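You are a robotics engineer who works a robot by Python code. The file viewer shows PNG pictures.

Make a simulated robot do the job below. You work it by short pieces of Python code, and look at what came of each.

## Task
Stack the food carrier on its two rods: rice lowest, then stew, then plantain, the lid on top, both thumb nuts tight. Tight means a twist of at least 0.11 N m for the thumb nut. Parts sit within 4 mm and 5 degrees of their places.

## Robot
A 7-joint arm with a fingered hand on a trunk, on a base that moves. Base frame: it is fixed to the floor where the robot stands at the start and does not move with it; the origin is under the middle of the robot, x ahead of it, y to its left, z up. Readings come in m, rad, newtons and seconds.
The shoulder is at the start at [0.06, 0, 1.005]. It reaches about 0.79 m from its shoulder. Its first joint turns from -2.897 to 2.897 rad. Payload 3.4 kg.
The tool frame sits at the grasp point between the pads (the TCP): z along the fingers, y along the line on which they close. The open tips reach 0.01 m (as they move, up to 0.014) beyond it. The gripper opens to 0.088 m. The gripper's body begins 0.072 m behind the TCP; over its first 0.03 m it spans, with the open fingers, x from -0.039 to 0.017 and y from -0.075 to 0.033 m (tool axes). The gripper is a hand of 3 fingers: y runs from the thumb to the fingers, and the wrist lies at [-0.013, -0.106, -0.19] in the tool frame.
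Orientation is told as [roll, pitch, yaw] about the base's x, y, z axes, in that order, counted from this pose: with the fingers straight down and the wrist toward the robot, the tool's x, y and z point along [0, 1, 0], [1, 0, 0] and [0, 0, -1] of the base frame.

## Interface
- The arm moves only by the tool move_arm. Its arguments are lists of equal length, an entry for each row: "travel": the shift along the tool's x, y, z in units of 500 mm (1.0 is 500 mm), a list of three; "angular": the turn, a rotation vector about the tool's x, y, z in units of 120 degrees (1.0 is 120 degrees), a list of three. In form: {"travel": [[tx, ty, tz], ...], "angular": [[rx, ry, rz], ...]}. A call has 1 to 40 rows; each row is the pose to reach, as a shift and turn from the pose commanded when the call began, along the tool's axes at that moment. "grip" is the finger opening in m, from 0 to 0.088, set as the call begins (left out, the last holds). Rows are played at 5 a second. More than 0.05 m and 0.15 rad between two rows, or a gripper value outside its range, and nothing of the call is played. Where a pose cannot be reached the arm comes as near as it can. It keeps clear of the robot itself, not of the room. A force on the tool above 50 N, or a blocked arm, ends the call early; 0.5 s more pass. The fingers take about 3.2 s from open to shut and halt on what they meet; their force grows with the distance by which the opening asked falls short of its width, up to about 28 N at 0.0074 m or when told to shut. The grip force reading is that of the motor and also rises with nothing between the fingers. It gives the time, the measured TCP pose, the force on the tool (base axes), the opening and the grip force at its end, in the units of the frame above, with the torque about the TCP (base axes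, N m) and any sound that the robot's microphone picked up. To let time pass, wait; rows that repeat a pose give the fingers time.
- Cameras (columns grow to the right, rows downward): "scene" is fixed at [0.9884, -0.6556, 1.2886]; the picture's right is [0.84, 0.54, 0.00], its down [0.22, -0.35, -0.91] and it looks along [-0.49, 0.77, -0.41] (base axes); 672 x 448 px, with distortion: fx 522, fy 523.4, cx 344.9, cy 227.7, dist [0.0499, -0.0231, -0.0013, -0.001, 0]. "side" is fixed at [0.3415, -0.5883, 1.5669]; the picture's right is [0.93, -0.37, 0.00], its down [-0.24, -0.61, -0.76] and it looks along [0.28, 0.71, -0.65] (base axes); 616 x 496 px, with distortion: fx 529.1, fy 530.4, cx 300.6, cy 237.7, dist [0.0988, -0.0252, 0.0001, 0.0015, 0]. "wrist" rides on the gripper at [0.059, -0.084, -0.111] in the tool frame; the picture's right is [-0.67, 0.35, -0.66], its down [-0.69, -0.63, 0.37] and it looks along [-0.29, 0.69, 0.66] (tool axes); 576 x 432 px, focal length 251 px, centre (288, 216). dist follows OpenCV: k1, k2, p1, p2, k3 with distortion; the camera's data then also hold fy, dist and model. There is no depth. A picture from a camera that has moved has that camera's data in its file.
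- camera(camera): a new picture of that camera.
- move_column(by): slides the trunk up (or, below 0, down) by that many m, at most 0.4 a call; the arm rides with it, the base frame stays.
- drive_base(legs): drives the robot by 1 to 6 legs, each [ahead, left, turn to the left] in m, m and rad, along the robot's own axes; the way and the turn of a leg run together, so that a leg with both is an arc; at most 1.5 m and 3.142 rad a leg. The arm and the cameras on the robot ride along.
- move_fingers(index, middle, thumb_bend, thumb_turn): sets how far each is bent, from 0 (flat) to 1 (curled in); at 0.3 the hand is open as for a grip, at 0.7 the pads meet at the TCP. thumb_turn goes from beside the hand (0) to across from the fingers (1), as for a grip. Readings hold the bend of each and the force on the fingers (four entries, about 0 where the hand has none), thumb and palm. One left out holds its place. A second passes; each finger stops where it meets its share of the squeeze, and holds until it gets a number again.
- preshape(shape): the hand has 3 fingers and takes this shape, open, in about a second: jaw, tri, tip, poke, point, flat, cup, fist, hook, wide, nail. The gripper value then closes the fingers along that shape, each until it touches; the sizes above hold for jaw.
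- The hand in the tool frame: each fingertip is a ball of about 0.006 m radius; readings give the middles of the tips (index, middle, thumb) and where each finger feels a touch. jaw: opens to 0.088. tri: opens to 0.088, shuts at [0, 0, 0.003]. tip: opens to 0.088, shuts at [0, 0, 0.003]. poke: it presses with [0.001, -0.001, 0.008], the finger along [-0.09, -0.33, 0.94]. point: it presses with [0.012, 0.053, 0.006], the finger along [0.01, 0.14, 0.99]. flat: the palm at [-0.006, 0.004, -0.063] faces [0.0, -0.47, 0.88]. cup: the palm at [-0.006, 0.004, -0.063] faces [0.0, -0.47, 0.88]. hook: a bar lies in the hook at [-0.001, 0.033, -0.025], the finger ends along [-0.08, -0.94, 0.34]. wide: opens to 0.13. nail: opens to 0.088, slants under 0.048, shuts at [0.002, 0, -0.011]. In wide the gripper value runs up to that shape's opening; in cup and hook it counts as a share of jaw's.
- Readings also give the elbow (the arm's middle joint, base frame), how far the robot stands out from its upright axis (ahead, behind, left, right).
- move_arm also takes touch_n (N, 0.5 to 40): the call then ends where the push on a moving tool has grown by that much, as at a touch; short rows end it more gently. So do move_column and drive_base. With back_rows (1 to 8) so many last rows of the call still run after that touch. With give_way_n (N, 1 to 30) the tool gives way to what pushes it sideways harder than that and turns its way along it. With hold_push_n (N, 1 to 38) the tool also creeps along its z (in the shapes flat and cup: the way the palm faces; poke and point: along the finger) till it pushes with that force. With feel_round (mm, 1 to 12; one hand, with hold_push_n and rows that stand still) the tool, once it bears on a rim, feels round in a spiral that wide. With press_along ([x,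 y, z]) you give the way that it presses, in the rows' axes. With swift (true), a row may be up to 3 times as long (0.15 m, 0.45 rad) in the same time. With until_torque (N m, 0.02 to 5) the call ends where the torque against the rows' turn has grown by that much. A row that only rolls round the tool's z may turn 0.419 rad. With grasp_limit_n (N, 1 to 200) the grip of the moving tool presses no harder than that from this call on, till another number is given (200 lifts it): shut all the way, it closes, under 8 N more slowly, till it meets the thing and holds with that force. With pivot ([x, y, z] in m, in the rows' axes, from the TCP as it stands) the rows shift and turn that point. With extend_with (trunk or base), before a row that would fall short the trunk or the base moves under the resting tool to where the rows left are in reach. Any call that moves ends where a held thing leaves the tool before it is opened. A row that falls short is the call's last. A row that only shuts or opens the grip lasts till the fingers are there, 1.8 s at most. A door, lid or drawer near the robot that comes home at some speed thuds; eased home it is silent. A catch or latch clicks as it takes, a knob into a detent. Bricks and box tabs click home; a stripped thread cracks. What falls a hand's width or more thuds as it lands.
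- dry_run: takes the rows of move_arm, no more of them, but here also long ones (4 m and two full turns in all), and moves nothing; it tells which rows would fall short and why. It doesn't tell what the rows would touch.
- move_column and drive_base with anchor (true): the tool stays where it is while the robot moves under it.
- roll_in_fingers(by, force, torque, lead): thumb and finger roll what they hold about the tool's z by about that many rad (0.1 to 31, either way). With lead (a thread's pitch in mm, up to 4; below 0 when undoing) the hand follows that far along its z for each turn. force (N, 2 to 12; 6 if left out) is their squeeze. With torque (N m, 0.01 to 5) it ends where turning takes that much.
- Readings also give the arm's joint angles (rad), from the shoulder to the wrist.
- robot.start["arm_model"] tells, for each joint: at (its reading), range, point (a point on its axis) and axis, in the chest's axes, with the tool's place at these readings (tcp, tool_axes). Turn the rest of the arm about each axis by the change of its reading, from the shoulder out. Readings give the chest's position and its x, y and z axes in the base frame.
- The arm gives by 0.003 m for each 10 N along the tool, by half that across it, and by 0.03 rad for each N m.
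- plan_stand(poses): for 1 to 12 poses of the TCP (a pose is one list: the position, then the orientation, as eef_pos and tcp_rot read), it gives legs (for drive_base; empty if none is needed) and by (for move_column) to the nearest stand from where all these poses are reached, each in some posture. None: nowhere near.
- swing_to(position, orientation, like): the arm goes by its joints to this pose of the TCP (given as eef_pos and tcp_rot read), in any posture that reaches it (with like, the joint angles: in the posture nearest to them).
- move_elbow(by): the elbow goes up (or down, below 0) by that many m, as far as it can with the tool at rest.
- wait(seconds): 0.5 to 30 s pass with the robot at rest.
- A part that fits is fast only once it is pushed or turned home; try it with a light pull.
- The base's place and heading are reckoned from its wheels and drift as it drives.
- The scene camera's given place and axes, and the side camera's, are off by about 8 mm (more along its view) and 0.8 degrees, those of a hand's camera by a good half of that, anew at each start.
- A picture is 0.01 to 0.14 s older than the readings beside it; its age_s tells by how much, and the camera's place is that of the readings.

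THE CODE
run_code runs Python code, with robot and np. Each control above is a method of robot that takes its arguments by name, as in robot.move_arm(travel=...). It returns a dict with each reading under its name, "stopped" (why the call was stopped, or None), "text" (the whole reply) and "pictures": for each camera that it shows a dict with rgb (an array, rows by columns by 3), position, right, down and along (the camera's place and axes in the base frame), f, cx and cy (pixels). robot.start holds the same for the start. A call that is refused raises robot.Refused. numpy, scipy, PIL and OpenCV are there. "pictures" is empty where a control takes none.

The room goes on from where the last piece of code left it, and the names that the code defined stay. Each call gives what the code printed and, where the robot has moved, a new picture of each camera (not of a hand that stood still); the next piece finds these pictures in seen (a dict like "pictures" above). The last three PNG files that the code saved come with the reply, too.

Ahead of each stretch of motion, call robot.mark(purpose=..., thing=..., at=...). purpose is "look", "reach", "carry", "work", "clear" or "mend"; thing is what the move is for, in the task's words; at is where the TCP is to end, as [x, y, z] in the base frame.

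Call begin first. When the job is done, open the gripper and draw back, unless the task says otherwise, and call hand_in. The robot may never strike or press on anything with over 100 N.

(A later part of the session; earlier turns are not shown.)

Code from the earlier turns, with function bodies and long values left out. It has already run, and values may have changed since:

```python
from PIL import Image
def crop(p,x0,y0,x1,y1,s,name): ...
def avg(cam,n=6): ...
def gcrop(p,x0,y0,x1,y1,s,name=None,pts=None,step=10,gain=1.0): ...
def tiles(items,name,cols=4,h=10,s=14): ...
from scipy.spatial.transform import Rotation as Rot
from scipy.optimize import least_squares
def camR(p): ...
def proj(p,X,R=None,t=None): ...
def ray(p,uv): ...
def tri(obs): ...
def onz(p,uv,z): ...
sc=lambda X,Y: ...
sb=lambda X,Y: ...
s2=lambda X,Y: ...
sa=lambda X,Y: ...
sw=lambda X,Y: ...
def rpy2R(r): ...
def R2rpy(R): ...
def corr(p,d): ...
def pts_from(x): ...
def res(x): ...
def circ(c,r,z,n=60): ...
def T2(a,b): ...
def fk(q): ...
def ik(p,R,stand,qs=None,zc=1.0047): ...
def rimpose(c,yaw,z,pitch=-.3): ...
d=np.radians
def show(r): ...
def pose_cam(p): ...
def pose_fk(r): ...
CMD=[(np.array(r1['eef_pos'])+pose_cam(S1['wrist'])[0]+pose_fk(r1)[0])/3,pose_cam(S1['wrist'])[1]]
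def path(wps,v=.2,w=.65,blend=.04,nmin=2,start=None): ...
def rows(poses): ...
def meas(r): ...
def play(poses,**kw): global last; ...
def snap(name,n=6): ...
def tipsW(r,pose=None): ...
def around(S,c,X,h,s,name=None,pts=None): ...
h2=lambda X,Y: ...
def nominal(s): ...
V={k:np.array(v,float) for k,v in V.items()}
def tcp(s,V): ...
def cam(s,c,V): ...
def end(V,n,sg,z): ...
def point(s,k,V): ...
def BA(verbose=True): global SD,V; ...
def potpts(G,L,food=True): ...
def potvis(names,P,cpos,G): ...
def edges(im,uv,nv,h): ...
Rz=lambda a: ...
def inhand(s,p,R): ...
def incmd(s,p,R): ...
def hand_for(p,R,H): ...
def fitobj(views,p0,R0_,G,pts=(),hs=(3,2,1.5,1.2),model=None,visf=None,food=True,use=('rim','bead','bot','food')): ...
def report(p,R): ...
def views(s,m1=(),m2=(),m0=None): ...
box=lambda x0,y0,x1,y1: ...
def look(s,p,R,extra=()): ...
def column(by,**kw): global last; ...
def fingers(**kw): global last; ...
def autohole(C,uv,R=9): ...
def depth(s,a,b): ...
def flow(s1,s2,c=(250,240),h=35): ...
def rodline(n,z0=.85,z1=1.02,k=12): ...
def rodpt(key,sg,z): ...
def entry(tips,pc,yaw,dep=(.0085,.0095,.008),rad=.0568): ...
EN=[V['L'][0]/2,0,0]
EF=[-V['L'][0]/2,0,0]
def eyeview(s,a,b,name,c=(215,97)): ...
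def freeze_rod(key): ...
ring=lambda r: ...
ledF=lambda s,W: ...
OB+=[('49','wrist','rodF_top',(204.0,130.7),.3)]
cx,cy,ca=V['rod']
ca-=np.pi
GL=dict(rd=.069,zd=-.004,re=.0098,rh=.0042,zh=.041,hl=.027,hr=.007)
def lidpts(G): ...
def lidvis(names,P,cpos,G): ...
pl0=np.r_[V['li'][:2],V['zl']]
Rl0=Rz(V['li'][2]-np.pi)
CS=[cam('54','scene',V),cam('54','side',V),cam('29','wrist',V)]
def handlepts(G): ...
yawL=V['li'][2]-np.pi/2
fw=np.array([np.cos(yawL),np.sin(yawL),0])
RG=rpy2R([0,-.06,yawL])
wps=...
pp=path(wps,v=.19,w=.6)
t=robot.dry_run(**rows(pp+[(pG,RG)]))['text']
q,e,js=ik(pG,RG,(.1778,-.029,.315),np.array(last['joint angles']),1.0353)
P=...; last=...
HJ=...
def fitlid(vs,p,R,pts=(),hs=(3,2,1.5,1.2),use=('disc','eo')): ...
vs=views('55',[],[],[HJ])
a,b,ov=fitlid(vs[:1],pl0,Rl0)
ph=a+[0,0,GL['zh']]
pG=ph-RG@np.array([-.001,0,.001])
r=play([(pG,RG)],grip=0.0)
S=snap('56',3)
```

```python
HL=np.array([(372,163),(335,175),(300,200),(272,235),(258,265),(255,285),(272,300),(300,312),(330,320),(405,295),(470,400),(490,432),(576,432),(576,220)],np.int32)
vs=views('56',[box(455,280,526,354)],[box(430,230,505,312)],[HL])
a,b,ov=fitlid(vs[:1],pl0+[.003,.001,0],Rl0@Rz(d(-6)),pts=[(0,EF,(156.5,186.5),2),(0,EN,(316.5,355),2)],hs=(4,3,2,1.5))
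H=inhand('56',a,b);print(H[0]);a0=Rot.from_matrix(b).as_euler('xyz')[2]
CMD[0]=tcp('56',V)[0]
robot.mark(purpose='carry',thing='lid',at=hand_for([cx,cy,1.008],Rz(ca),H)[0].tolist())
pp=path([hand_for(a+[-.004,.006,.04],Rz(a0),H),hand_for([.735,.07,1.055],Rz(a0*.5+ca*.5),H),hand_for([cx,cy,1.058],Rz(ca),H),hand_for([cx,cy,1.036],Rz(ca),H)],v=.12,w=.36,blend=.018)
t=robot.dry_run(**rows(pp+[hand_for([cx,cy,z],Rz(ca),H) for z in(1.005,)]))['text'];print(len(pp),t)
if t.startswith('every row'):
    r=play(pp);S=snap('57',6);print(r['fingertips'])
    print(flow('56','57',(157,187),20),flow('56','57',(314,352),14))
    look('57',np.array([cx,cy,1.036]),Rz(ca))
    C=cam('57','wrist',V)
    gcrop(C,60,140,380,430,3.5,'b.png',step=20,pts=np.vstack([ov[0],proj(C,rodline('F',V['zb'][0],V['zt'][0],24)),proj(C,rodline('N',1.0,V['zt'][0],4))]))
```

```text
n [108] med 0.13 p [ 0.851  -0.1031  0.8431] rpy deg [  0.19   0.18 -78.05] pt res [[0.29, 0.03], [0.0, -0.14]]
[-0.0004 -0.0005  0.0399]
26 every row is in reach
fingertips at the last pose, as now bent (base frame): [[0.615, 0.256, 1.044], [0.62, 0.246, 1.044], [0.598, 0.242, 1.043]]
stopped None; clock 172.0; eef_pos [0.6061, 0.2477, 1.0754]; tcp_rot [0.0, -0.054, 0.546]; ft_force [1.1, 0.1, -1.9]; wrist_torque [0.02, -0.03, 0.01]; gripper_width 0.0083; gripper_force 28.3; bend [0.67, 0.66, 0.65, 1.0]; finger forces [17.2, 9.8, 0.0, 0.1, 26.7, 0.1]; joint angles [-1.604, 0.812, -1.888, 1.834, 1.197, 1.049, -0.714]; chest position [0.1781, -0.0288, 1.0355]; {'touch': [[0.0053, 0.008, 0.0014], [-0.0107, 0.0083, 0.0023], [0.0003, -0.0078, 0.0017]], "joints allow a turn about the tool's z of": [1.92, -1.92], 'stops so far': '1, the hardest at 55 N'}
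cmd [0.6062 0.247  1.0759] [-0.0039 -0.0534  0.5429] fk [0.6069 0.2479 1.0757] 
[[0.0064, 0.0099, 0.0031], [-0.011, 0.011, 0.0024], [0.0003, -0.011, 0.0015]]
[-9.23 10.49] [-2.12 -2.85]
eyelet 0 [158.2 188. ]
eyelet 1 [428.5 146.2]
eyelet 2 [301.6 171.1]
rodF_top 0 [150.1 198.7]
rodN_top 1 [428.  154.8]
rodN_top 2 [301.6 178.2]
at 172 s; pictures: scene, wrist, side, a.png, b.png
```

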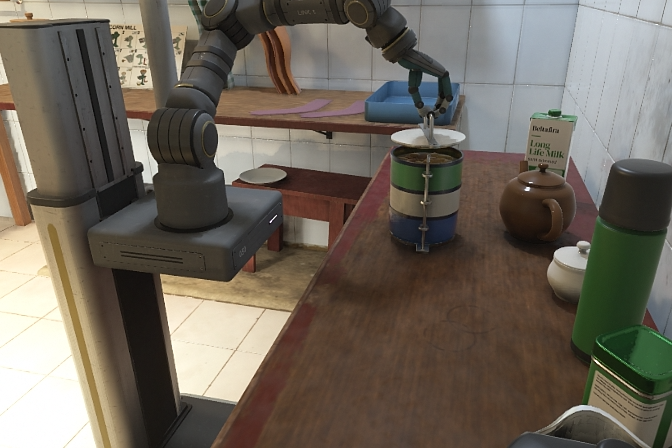

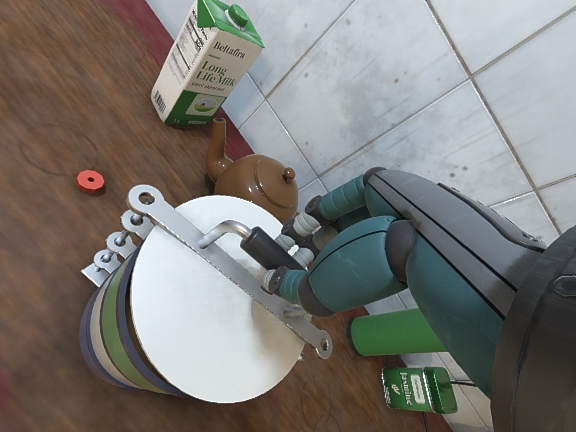

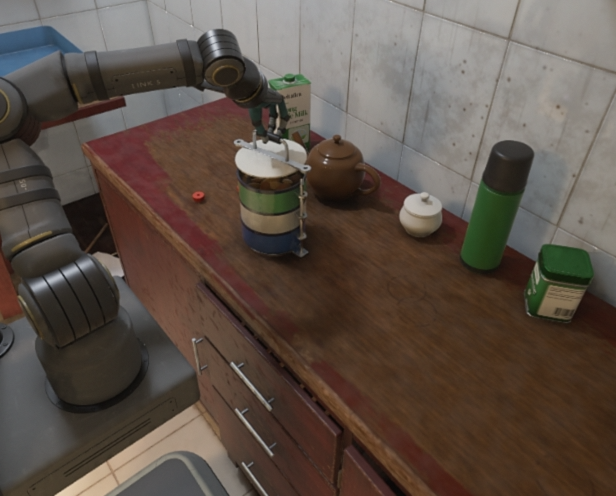

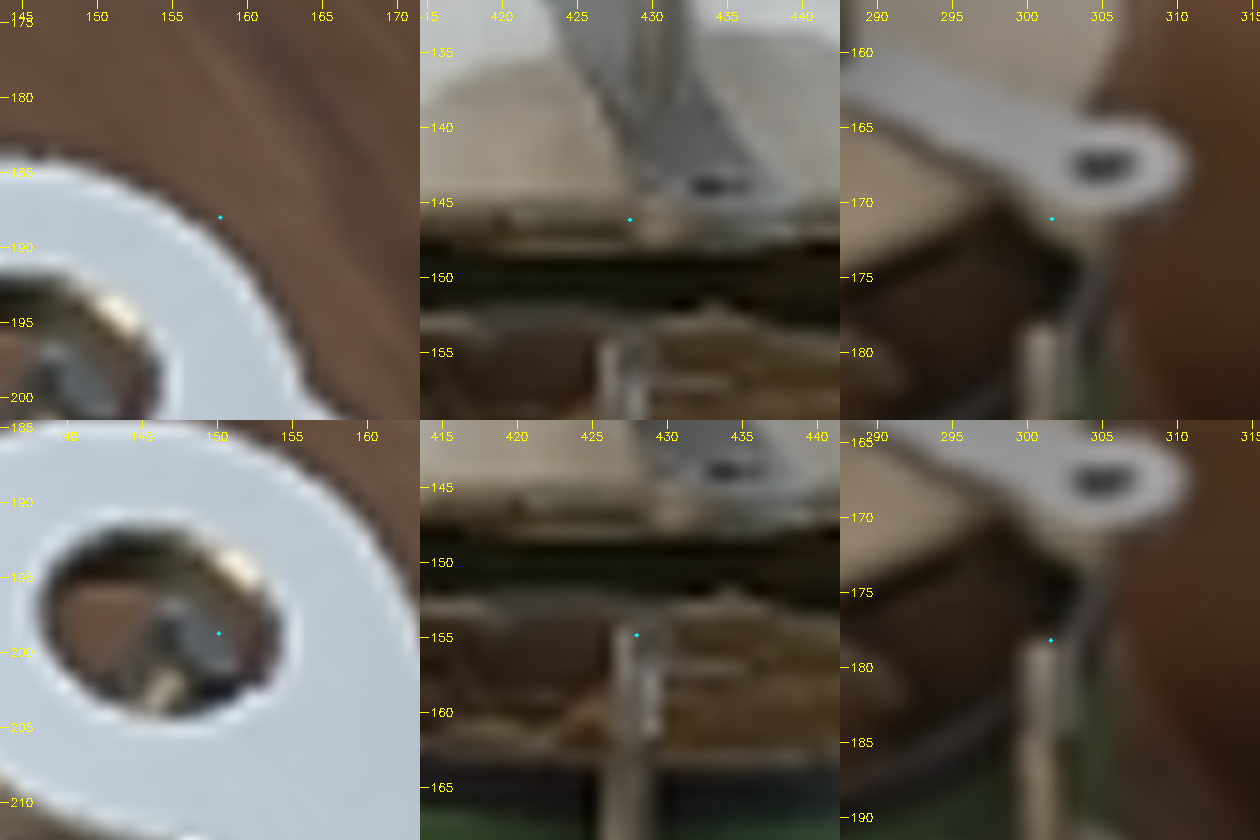

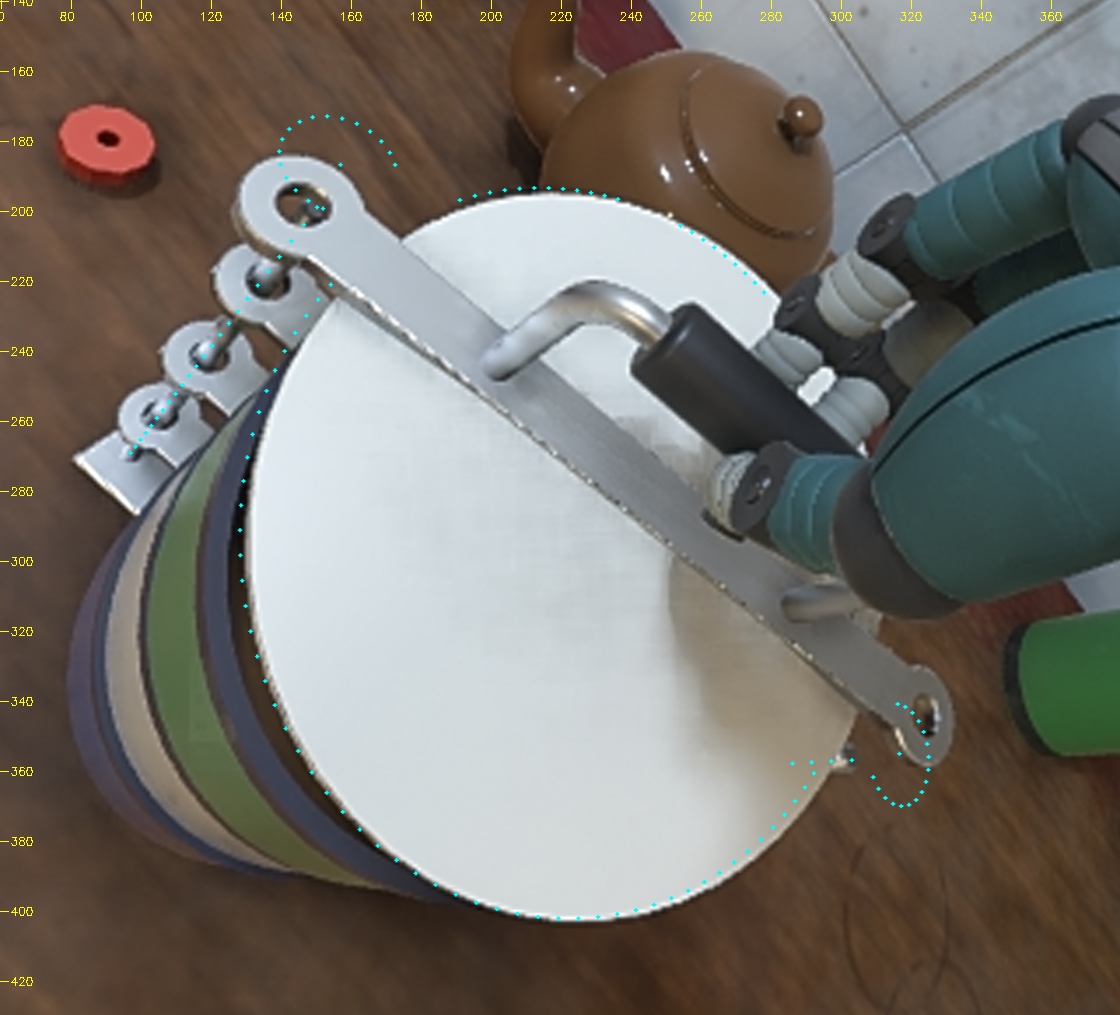

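```python
its=[]
for s,c,k in(('42','scene','rodN_top'),('54','scene','rodN_top'),('42','side','rodN_top'),('54','side','rodN_top'),('42','scene','rodF_top'),('54','scene','rodF_top'),('54','wrist','rodF_top'),('54','wrist','rodF_bot'),('57','wrist','rodF_top'),('57','wrist','rodF_bot'),('57','wrist','rodN_top')):
    C=cam(s,c,V);uv=proj(C,point(s,k,V));print(s,c,k,uv.round(2));its.append((C,*uv))
its.append((C,324,344.5))
tiles(its,'a.png',cols=4,h=9,s=17)
```

```text
42 scene rodN_top [427.95 154.85]
54 scene rodN_top [427.95 154.85]
42 side rodN_top [301.57 178.2 ]
54 side rodN_top [301.57 178.2 ]
42 scene rodF_top [426.55 131.22]
54 scene rodF_top [426.55 131.22]
54 wrist rodF_top [169.16 143.9 ]
54 wrist rodF_bot [ 64.5  188.58]
57 wrist rodF_top [150.09 198.73]
57 wrist rodF_bot [ 96.8  268.96]
57 wrist rodN_top [302.92 356.7 ]
at 172 s; pictures: a.png
```

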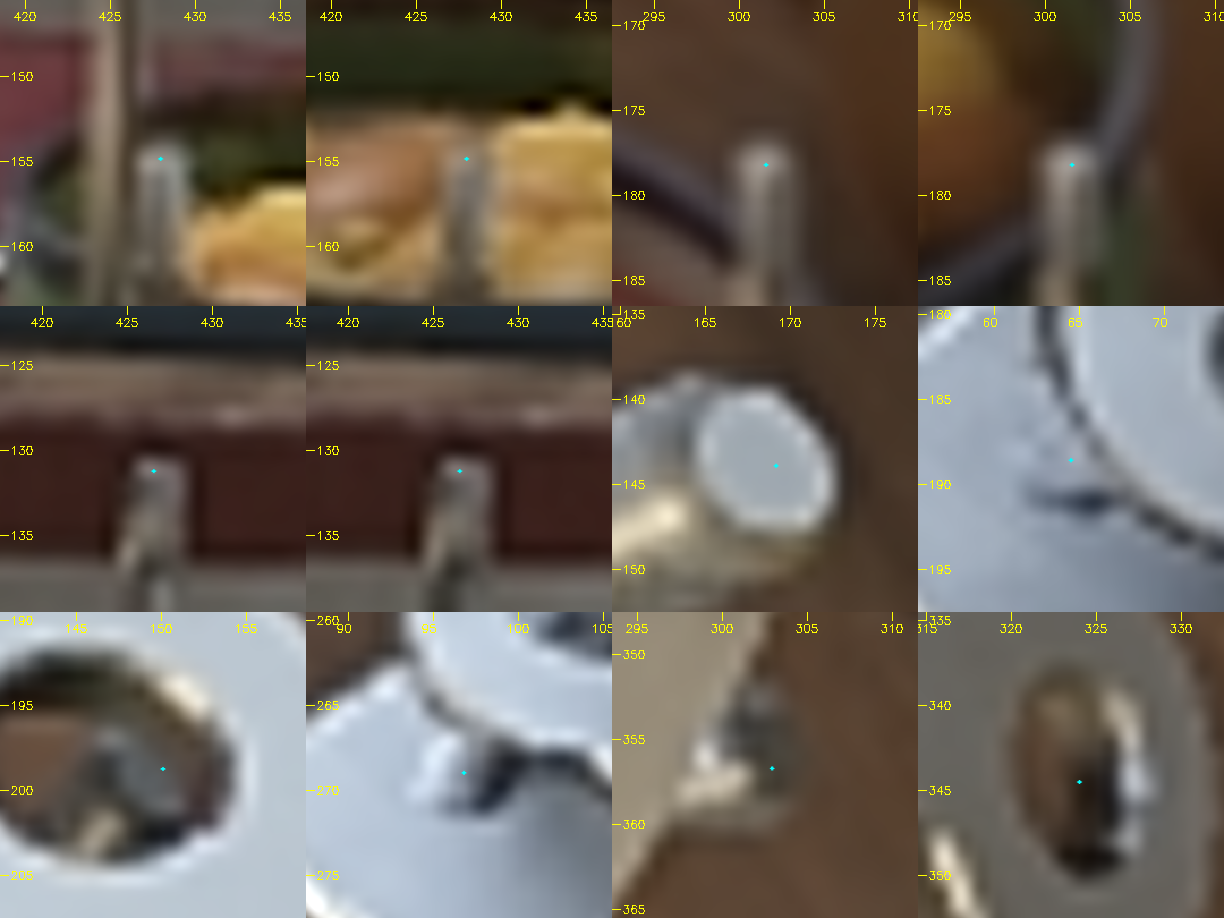

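```python
OB+=[('54','wrist','rodF_top',(168.6,143.6),.3),('57','wrist','rodF_top',(150.5,198.4),.5),('57','wrist','rodF_bot',(96.6,269),.6),('57','wrist','rodN_top',(302.7,355.8),.4),('57','scene','rodN_top',(427.85,154.9),.25),('57','side','rodN_top',(301.45,178.1),.25)]
BA(False);print(V['rod'],V['T57'],V['wrist']);cx,cy,ca=V['rod'];ca-=np.pi
vs=views('57',[box(418,90,450,150)],[box(250,110,292,150)],[HL,box(296,350,306,362)])
pts=[(0,EF,(146.3,198.2),3),(0,EN,(323.9,344.2),3)]
a,b,ov=fitlid(vs[:1],[cx,cy,1.036],Rz(ca+d(7)),pts=pts,hs=(5,3,2,1.5));report(a,b)
a,b,ov=fitlid(vs,a,b,pts=pts+[(1,EN,(434.0,144.0),4),(2,EN,(305.1,167.6),4)],hs=(2,1.5,1.2));report(a,b)
gcrop(vs[0][0],110,170,350,415,4.2,'a.png',pts=ov[0],step=20)
gcrop(vs[1][0],380,100,475,170,10,'b.png',pts=ov[1]);gcrop(vs[2][0],225,115,315,195,10,'c.png',pts=ov[2])
```

```text
chi2 74.76886795612982 392
[0.6078 0.2475 2.0046] [-0.0003 -0.0002  0.0001  0.     -0.0002 -0.0001] [ 0.0001 -0.0021  0.0001 -0.0071 -0.0029 -0.005 ]
n [112] med 0.18 p [0.6079 0.2466 1.0365] rpy deg [  1.95  -1.85 -58.64] pt res [[0.03, -0.02], [0.01, -0.02]]
N eyelet - rod tip mm [ 8.37  3.63 18.76]
F eyelet - rod tip mm [-8.24 -5.34 13.38]
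n [112, 52, 106] med 0.19 p [0.6078 0.2466 1.0367] rpy deg [  2.11  -1.86 -58.61] pt res [[-0.08, -0.09], [0.21, 0.04], [-0.09, 0.35], [-0.01, -0.03]]
N eyelet - rod tip mm [ 8.27  3.62 19.02]
F eyelet - rod tip mm [-8.39 -5.38 13.61]
at 172 s; pictures: a.png, b.png, c.png
```

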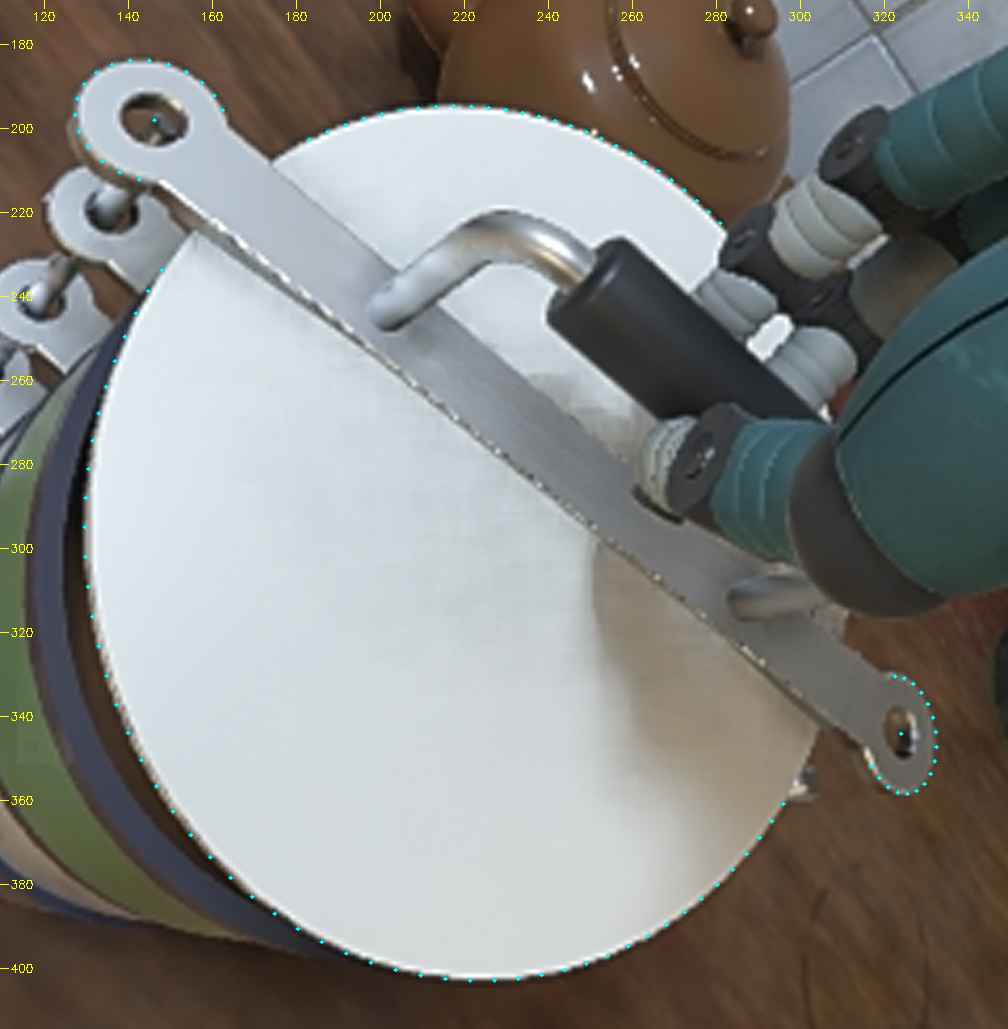

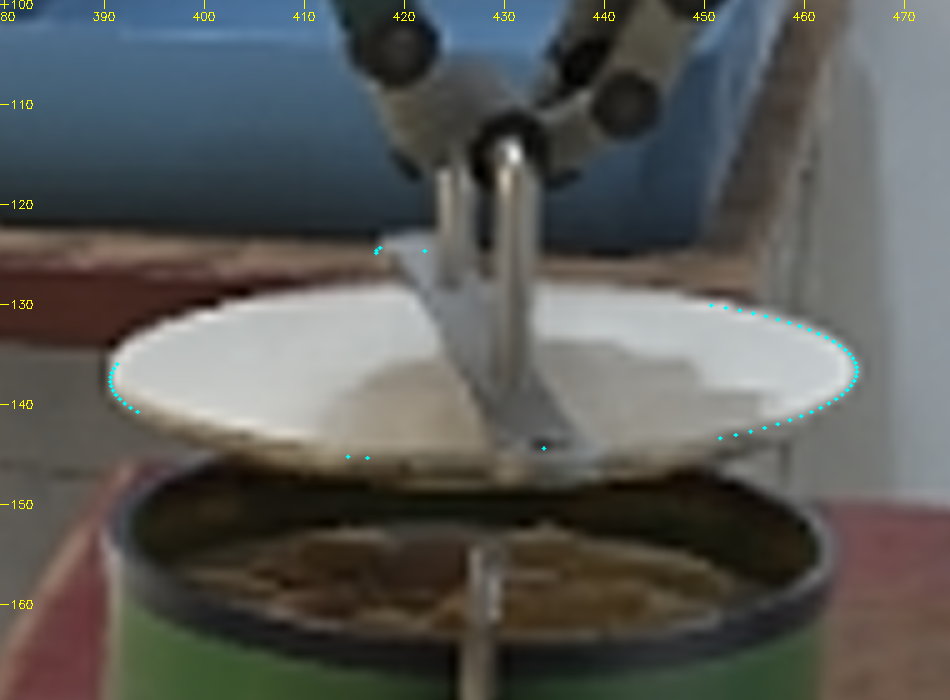

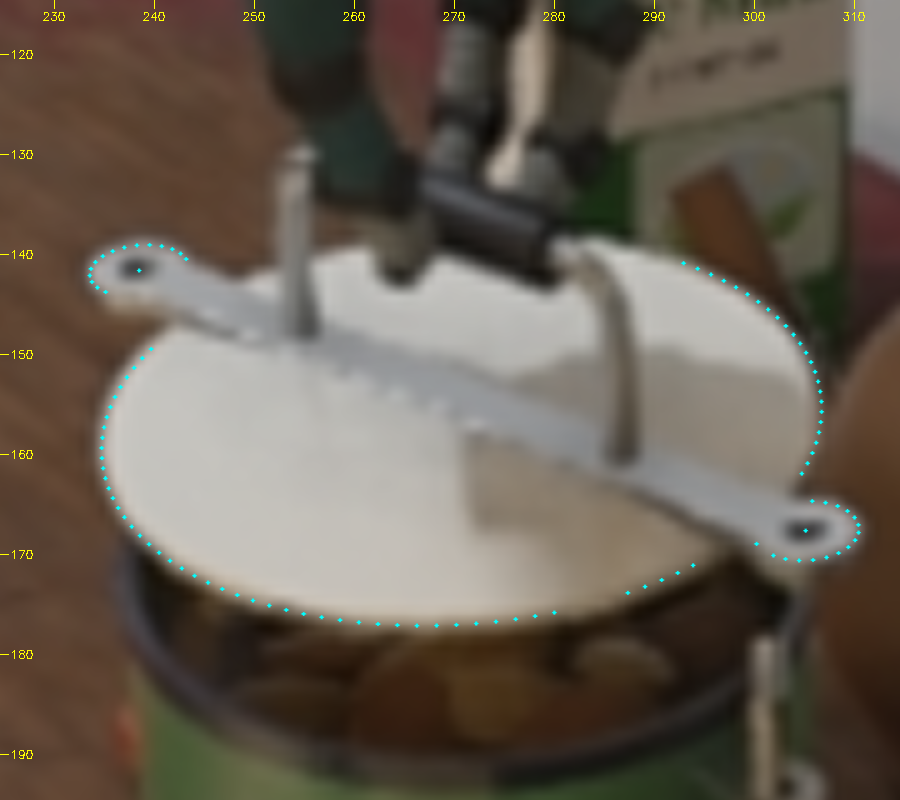

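```python
H=incmd('57',a,b);ov57=ov
pp=path([hand_for([cx,cy,1.0285],Rz(ca),H)],v=.015,w=.15);pp+=[pp[-1]]
r=play(pp);S=snap('58',6);print(r['fingertips'])
print(flow('57','58',(200,238),20),flow('57','58',(150,200),22))
vs=views('58',[box(418,90,445,122)],[box(250,110,292,146)],[HL])
a,b,ov=fitlid(vs,[cx,cy,1.0285],Rz(ca),hs=(3,2,1.5,1.2));report(a,b)
def lidlook(s,a,b,name='a.png'):
    vs=views(s);ims=[]
    for k,sg,h in((0,-1,22),(0,1,22),(1,1,11),(2,-1,11),(2,1,11),(1,-1,11)):
        C=vs[k][0];e=a+b@np.array([sg*V['L'][0]/2,0,0]);u,v=proj(C,e).round().astype(int);tp=end(V,'rod',-sg,V['zt'][0])
        P=np.vstack([e+ring(.0098)@b.T,e+ring(.0042)[::2]@b.T,tp+ring(.0021)[::3],tp])
        ims.append(gcrop(C,u-h,v-h,u+h,v+h,220//h,pts=proj(C,P),step=5))
    Image.fromarray(np.vstack([np.hstack(ims[:3]),np.hstack(ims[3:])])).save(name)
_t=np.linspace(0,2*np.pi,24,endpoint=False)
def ring(r): return np.stack([r*np.cos(_t),r*np.sin(_t),0*_t],1)
lidlook('58',a,b)
```

```text
stopped None; clock 173.7; eef_pos [0.6091, 0.2477, 1.0681]; tcp_rot [0.029, -0.021, 0.433]; ft_force [-0.4, 0.5, -1.8]; wrist_torque [-0.01, 0.01, -0.03]; gripper_width 0.0083; gripper_force 28.1; bend [0.67, 0.66, 0.65, 1.0]; finger forces [17.2, 9.7, 0.0, 0.1, 26.8, 0.0]; joint angles [-1.571, 0.853, -1.871, 1.819, 1.178, 1.063, -0.578]; chest position [0.1782, -0.0288, 1.0355]; {'touch': [[0.0058, 0.0082, 0.0012], [-0.0111, 0.0082, 0.0022], [0.0001, -0.0082, 0.0024]], "joints allow a turn about the tool's z of": [1.92, -1.92], 'stops so far': '1, the hardest at 55 N'}
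cmd [0.6081 0.2475 1.0677] [ 0.0284 -0.0163  0.4271] fk [0.6097 0.2467 1.068 ] 
[[0.0064, 0.0099, 0.0031], [-0.011, 0.011, 0.0024], [0.0003, -0.011, 0.0015]]
[-0.13 -0.12] [0.54 0.35]
n [87, 104, 111] med 0.2 p [0.609  0.2456 1.0295] rpy deg [  0.4    0.56 -64.59] pt res []
N eyelet - rod tip mm [ 1.91 -1.47  8.28]
F eyelet - rod tip mm [ 0.43 -2.17  9.89]
at 174 s; pictures: scene, wrist, side, a.png
```

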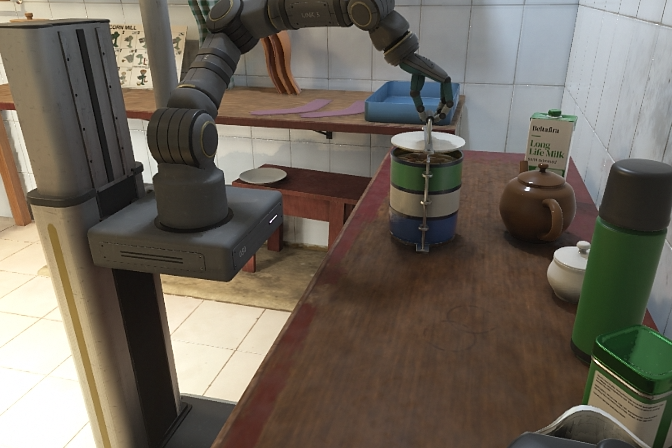

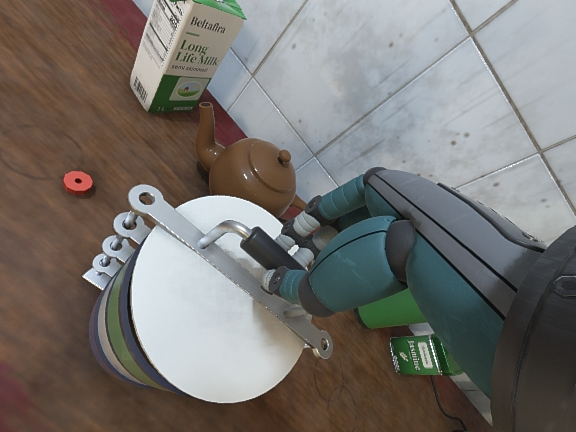

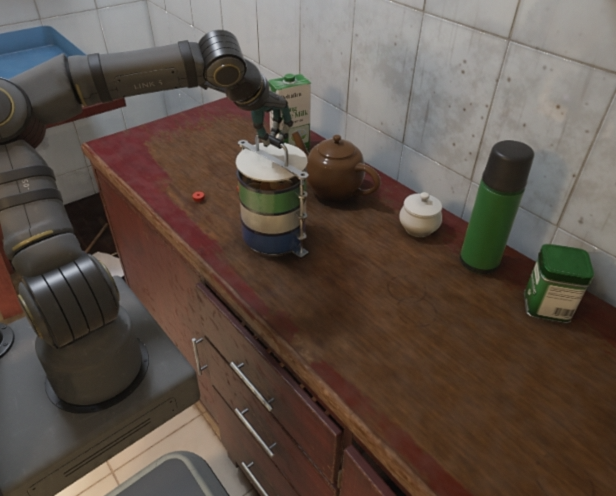

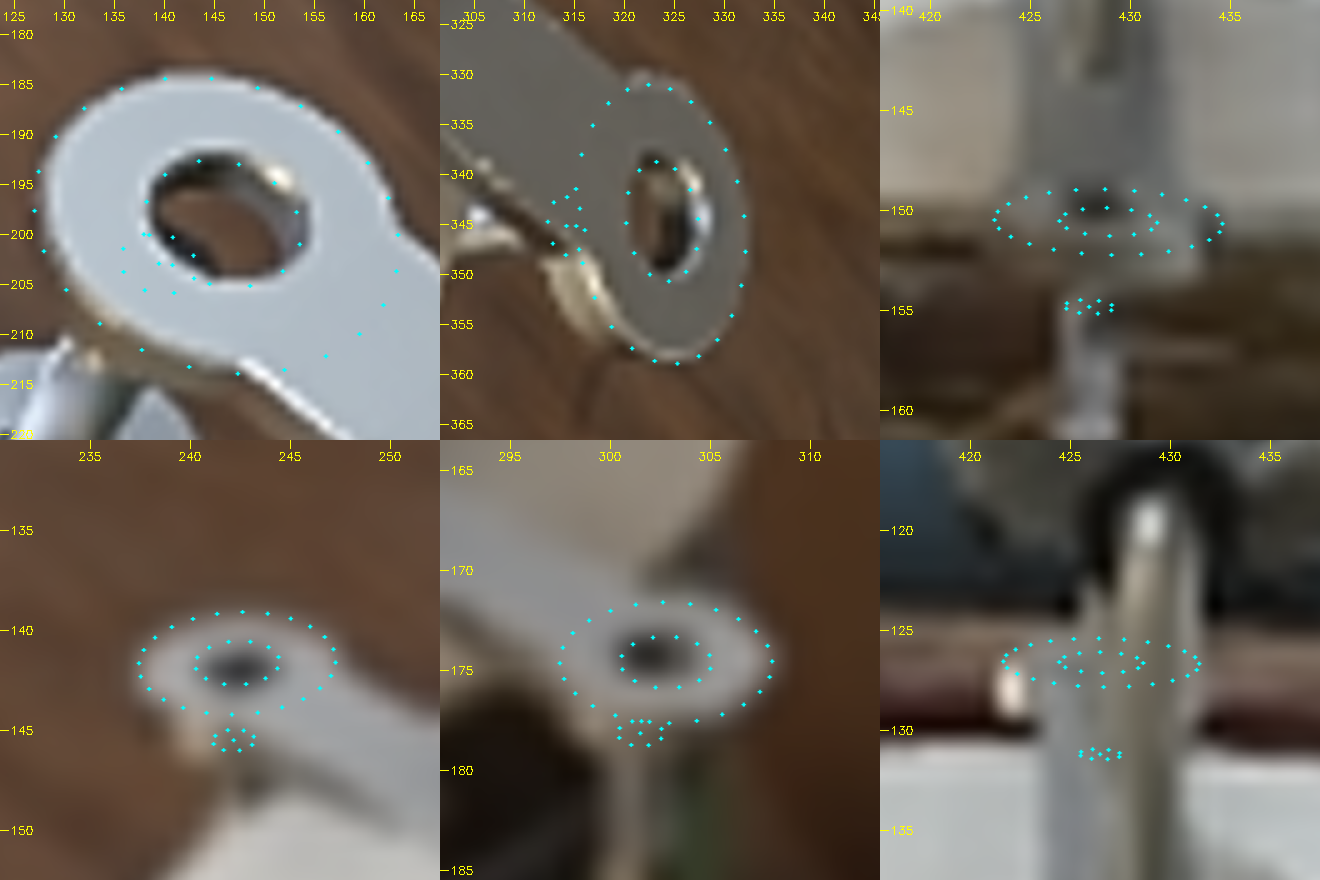

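```python
aw,bw,ov=fitlid(vs[:1],a,b,pts=[(0,EF,(146.4,198.2),3),(0,EN,(324.0,344.0),3)]);report(aw,bw);HI=inhand('58',aw,bw)
ae,be,ov=fitlid(vs[1:],a,b,pts=[(0,EN,(428.4,150.1),4),(1,EN,(302.2,174.3),4),(1,EF,(242.3,141.9),4)]);report(ae,be)
C=vs[0][0];print(proj(C,point('58','rodF_bot',V)),proj(C,end(V,'rod',-1,1.008)))
tiles([(cam('57','wrist',V),96.6,269),(C,*proj(C,point('58','rodF_bot',V))),(C,*proj(C,end(V,'rod',-1,1.012)),proj(C,np.vstack([end(V,'rod',-1,z)+ring(.003) for z in(1.008,1.0195)]))),(C,*proj(C,end(V,'rod',1,1.0)),proj(C,np.vstack([end(V,'rod',1,z)+ring(.003) for z in(1.008,.99)])))],'a.png',cols=2,h=14,s=18)
```

```text
n [114] med 0.17 p [0.6096 0.2462 1.029 ] rpy deg [ -0.02  -0.14 -64.94] pt res [[0.07, 0.04], [0.16, 0.01]]
N eyelet - rod tip mm [ 2.08 -1.08  8.8 ]
F eyelet - rod tip mm [ 1.55 -1.33  8.39]
n [122, 110] med 0.18 p [0.6083 0.2454 1.0298] rpy deg [  0.46   0.14 -64.86] pt res [[-0.08, -0.04], [0.18, 0.12], [-0.07, -0.09]]
N eyelet - rod tip mm [ 0.89 -1.84  9.19]
F eyelet - rod tip mm [ 0.14 -2.18  9.58]
[ 97.5545 272.952 ] [303.6089 345.8728]
at 174 s; pictures: a.png
```

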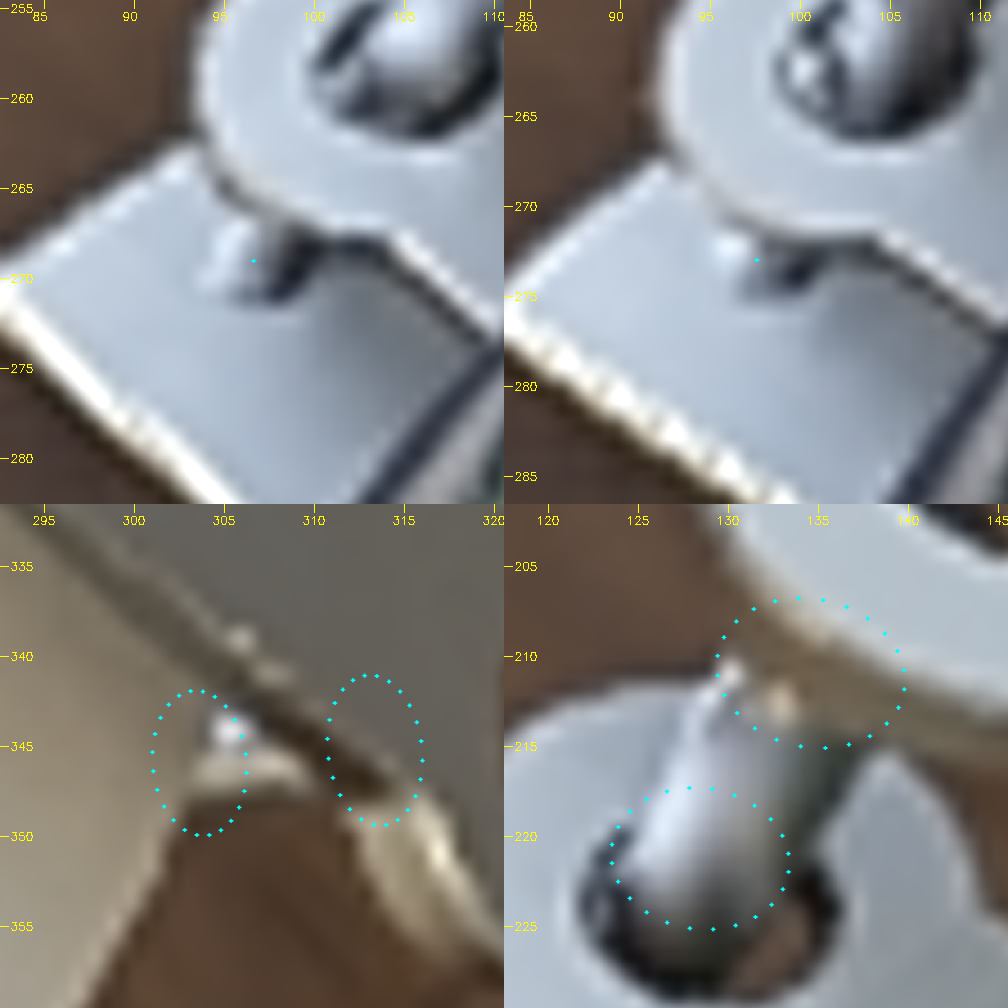

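```python
def heldpt(q):
    def f(s,W): p,R=tcp(s,W);return p+R@q
    return f
eN=heldpt(HI[0]+HI[1]@np.array(EN));eF=heldpt(HI[0]+HI[1]@np.array(EF));ledN=lambda s,W:end(W,'rod',-1,W['zt'][0]-.0125)
OB+=[('58','scene',eN,(428.4,150.1),.25),('58','side',eN,(302.2,174.3),.2),('58','side',eF,(242.3,141.9),.2),('58','wrist','rodF_bot',(97.9,273),.5),('58','wrist',ledF,(135.2,210.7),.6),('58','wrist',ledN,(304.8,344.0),.8),
     ('57','scene',eN,(434.0,144.3),.25),('57','side',eN,(305.1,167.6),.2),('57','side',eF,(238.3,141.3),.2)]
BA(False);print(V['rod'],V['T58'],V['T57']);cx,cy,ca=V['rod'];ca-=np.pi
def held(s): p,R=tcp(s,V);return p+R@HI[0],R@HI[1]
a,b=held('58');report(a,b)
H=incmd('58',a,b)
tp_,tR_=hand_for([cx,cy,1.0278],Rz(ca),H);print(tp_-CMD[0],R2rpy(tR_)-R2rpy(CMD[1]))
pp=[hand_for([cx,cy,z],Rz(ca),H) for z in(1.029,1.0283,1.0275,1.026,1.0245,1.023,1.0215,1.020,1.0185,1.0175,1.0175,1.0175)]
r=play(pp);S=snap('59',6);print(r['fingertips']);print(flow('58','59',(200,238),20),flow('58','59',(150,200),22))
a,b=held('59');report(a,b);lidlook('59',a,b)
```

```text
chi2 82.9786058916078 416
[0.608  0.2474 2.0062] [-0.0007 -0.0001  0.      0.0002 -0.0001 -0.0006] [-0.0003 -0.0002  0.0002  0.0001 -0.      0.    ]
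N eyelet - rod tip mm [ 0.98 -1.22  8.98]
F eyelet - rod tip mm [ 0.79 -1.31  8.59]
[-0.0009  0.0012 -0.0012] [ 0.0023 -0.0001 -0.0013]
stopped None; clock 176.2; eef_pos [0.6078, 0.2483, 1.0577]; tcp_rot [0.027, -0.021, 0.424]; ft_force [0.1, 0.1, -1.1]; wrist_torque [0.01, 0.0, -0.03]; gripper_width 0.0084; gripper_force 28.0; bend [0.67, 0.66, 0.65, 1.0]; finger forces [16.9, 9.9, 0.1, 0.1, 26.5, 0.0]; joint angles [-1.574, 0.88, -1.861, 1.847, 1.206, 1.045, -0.586]; chest position [0.1781, -0.0288, 1.0357]; {'mean force': [0.27, -0.11, -1.43], 'touch': [[0.0051, 0.0077, 0.0019], [-0.0096, 0.008, 0.0027], [-0.0001, -0.008, 0.0021]], "joints allow a turn about the tool's z of": [1.92, -2.094], 'stops so far': '1, the hardest at 55 N'}
cmd [0.6073 0.2487 1.0561] [ 0.0307 -0.0165  0.4258] fk [0.6094 0.2475 1.0573] 
[[0.0058, 0.0107, 0.0032], [-0.0093, 0.0106, 0.0033], [0.0003, -0.011, 0.0015]]
[ 0.35 -0.4 ] [ 1.42 -0.33]
N eyelet - rod tip mm [ 0.1  -1.01 -1.57]
F eyelet - rod tip mm [ 1.26 -0.48 -2.33]
at 176 s; pictures: scene, wrist, side, a.png
```

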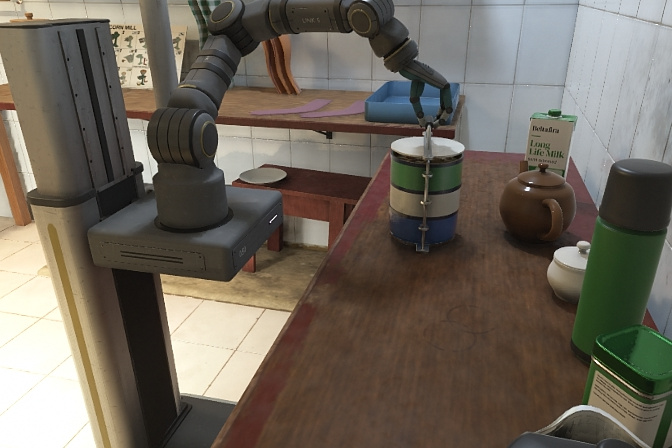

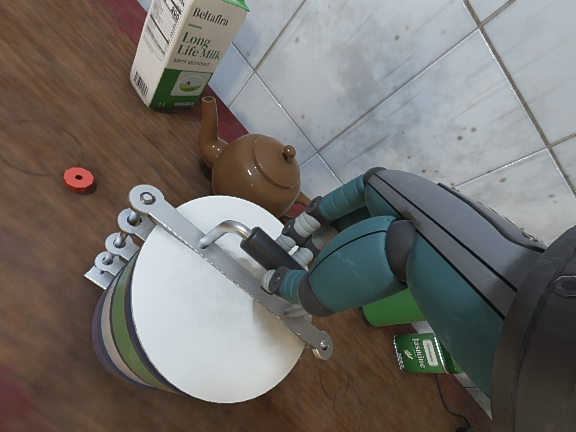

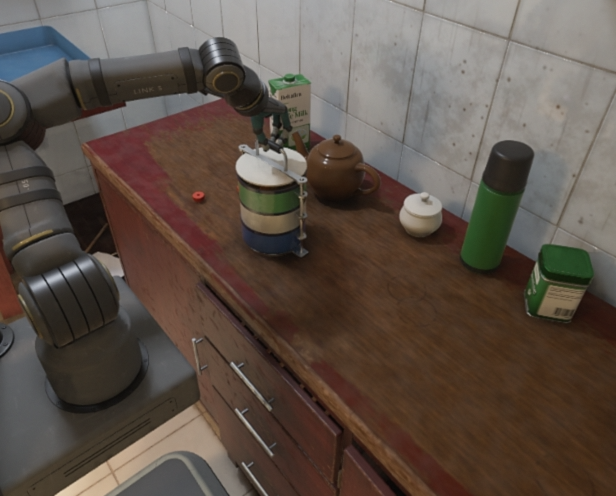

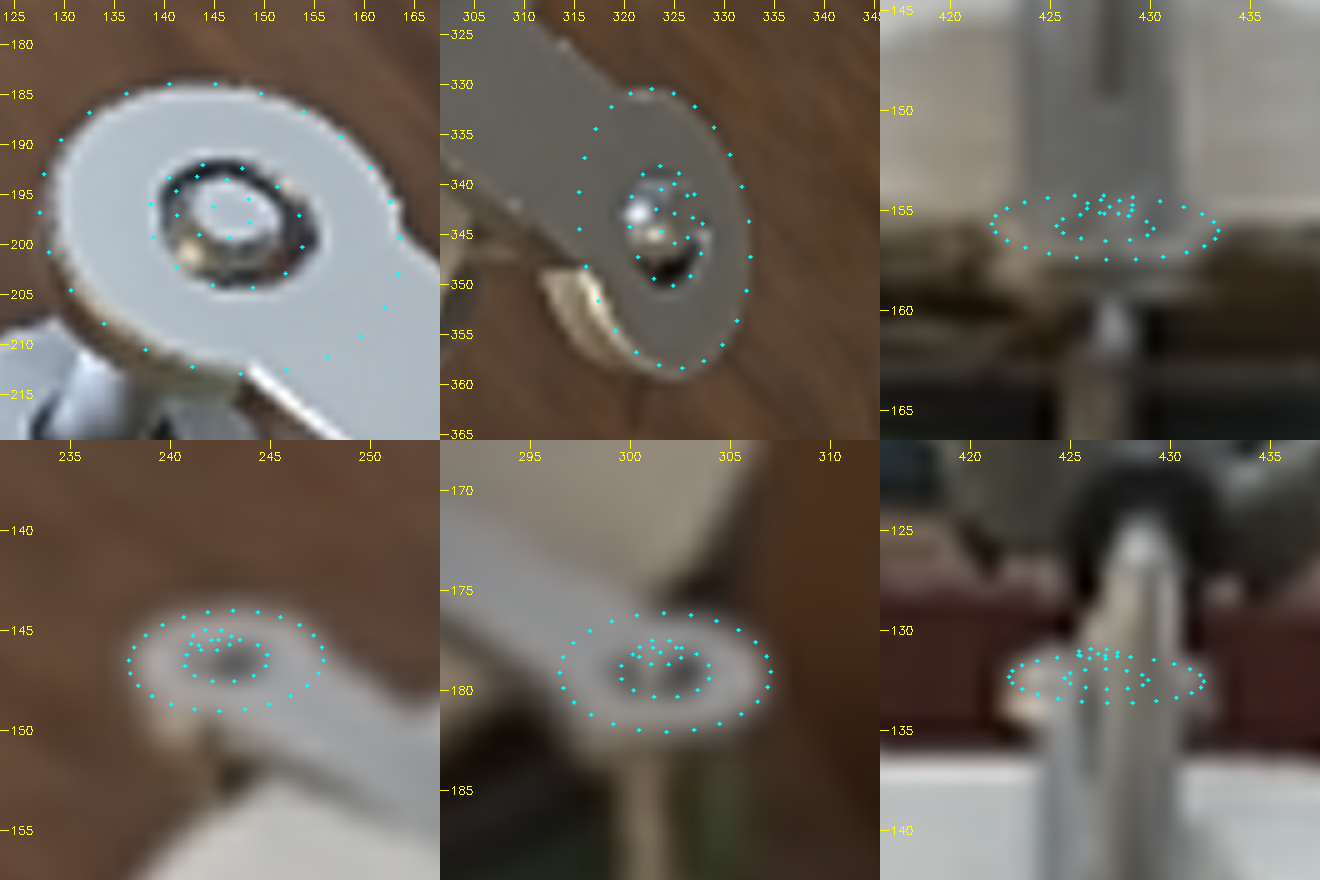

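```python
vs=views('59',[box(418,90,445,128)],[box(250,110,292,150)],[HL])
aw,bw,ov=fitlid(vs[:1],a,b,pts=[(0,EF,(147.3,198.1),3),(0,EN,(323.7,344.6),3)]);HI=inhand('59',aw,bw)
eN=heldpt(HI[0]+HI[1]@np.array(EN));eF=heldpt(HI[0]+HI[1]@np.array(EF))
OB+=[('59','wrist','rodF_top',(147.2,196.8),.25),('59','wrist','rodN_top',(325.3,342.6),.5),('59','side',eN,(301.5,179.1),.2),('59','side',eF,(242.8,146.6),.2),('59','scene',eN,(427.6,155.9),.3)]
BA(False);print(V['rod'],V['T59']);cx,cy,ca=V['rod'];ca-=np.pi
a,b=held('59');report(a,b);lidlook('59',a,b,'b.png')
H=incmd('59',a,b)
tp_,tR_=hand_for([cx,cy,1.0175],Rz(ca),H);print(tp_-CMD[0],R2rpy(tR_)-R2rpy(CMD[1]))
pp=[hand_for([cx,cy,z],Rz(ca),H) for z in(1.018,1.0172,1.016,1.0145,1.013,1.0115,1.010,1.009,1.009,1.009,1.009)]
r=play(pp);S=snap('60',5);print(r['fingertips']);print(flow('59','60',(200,238),20),flow('59','60',(150,200),22))
a,b=held('60');report(a,b);lidlook('60',a,b);gcrop(S['scene'],380,110,475,190,10,'c.png')
```

```text
n [114] med 0.18 p [0.609  0.2464 1.018 ] rpy deg [  0.26  -0.14 -65.74] pt res [[0.02, 0.04], [0.28, 0.01]]
chi2 91.61826956612933 432
[0.6082 0.2473 2.0052] [-0.0008  0.0006  0.0001 -0.0004 -0.0002  0.0005]
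N eyelet - rod tip mm [-0.64 -0.8  -1.85]
F eyelet - rod tip mm [ 0.95 -0.08 -2.33]
[ 0.      0.0004 -0.0006] [0.0029 0.0045 0.0105]
stopped None; clock 178.5; eef_pos [0.6061, 0.2495, 1.0492]; tcp_rot [0.036, -0.013, 0.434]; ft_force [0.0, 0.0, -1.2]; wrist_torque [-0.02, 0.02, 0.04]; gripper_width 0.0084; gripper_force 28.2; bend [0.67, 0.66, 0.65, 1.0]; finger forces [16.9, 10.0, 0.0, 0.1, 26.5, 0.1]; joint angles [-1.571, 0.873, -1.84, 1.859, 1.215, 1.035, -0.6]; chest position [0.1781, -0.0288, 1.0357]; {'mean force': [-0.23, -0.29, -1.63], 'touch': [[0.0045, 0.0083, 0.0022], [-0.0098, 0.0078, 0.0018], [-0.0002, -0.0078, 0.0028]], "joints allow a turn about the tool's z of": [1.92, -2.094], 'stops so far': '1, the hardest at 55 N'}
cmd [0.6073 0.2491 1.047 ] [ 0.0336 -0.0119  0.4363] fk [0.6085 0.2487 1.0493] 
[[0.0058, 0.0107, 0.0032], [-0.0093, 0.0106, 0.0033], [0.0003, -0.011, 0.0015]]
[-0.17  0.09] [0.57 1.02]
N eyelet - rod tip mm [ -0.82   0.5  -11.2 ]
F eyelet - rod tip mm [ -0.58   0.61 -10.41]
at 179 s; pictures: scene, wrist, side, b.png, a.png, c.png
```

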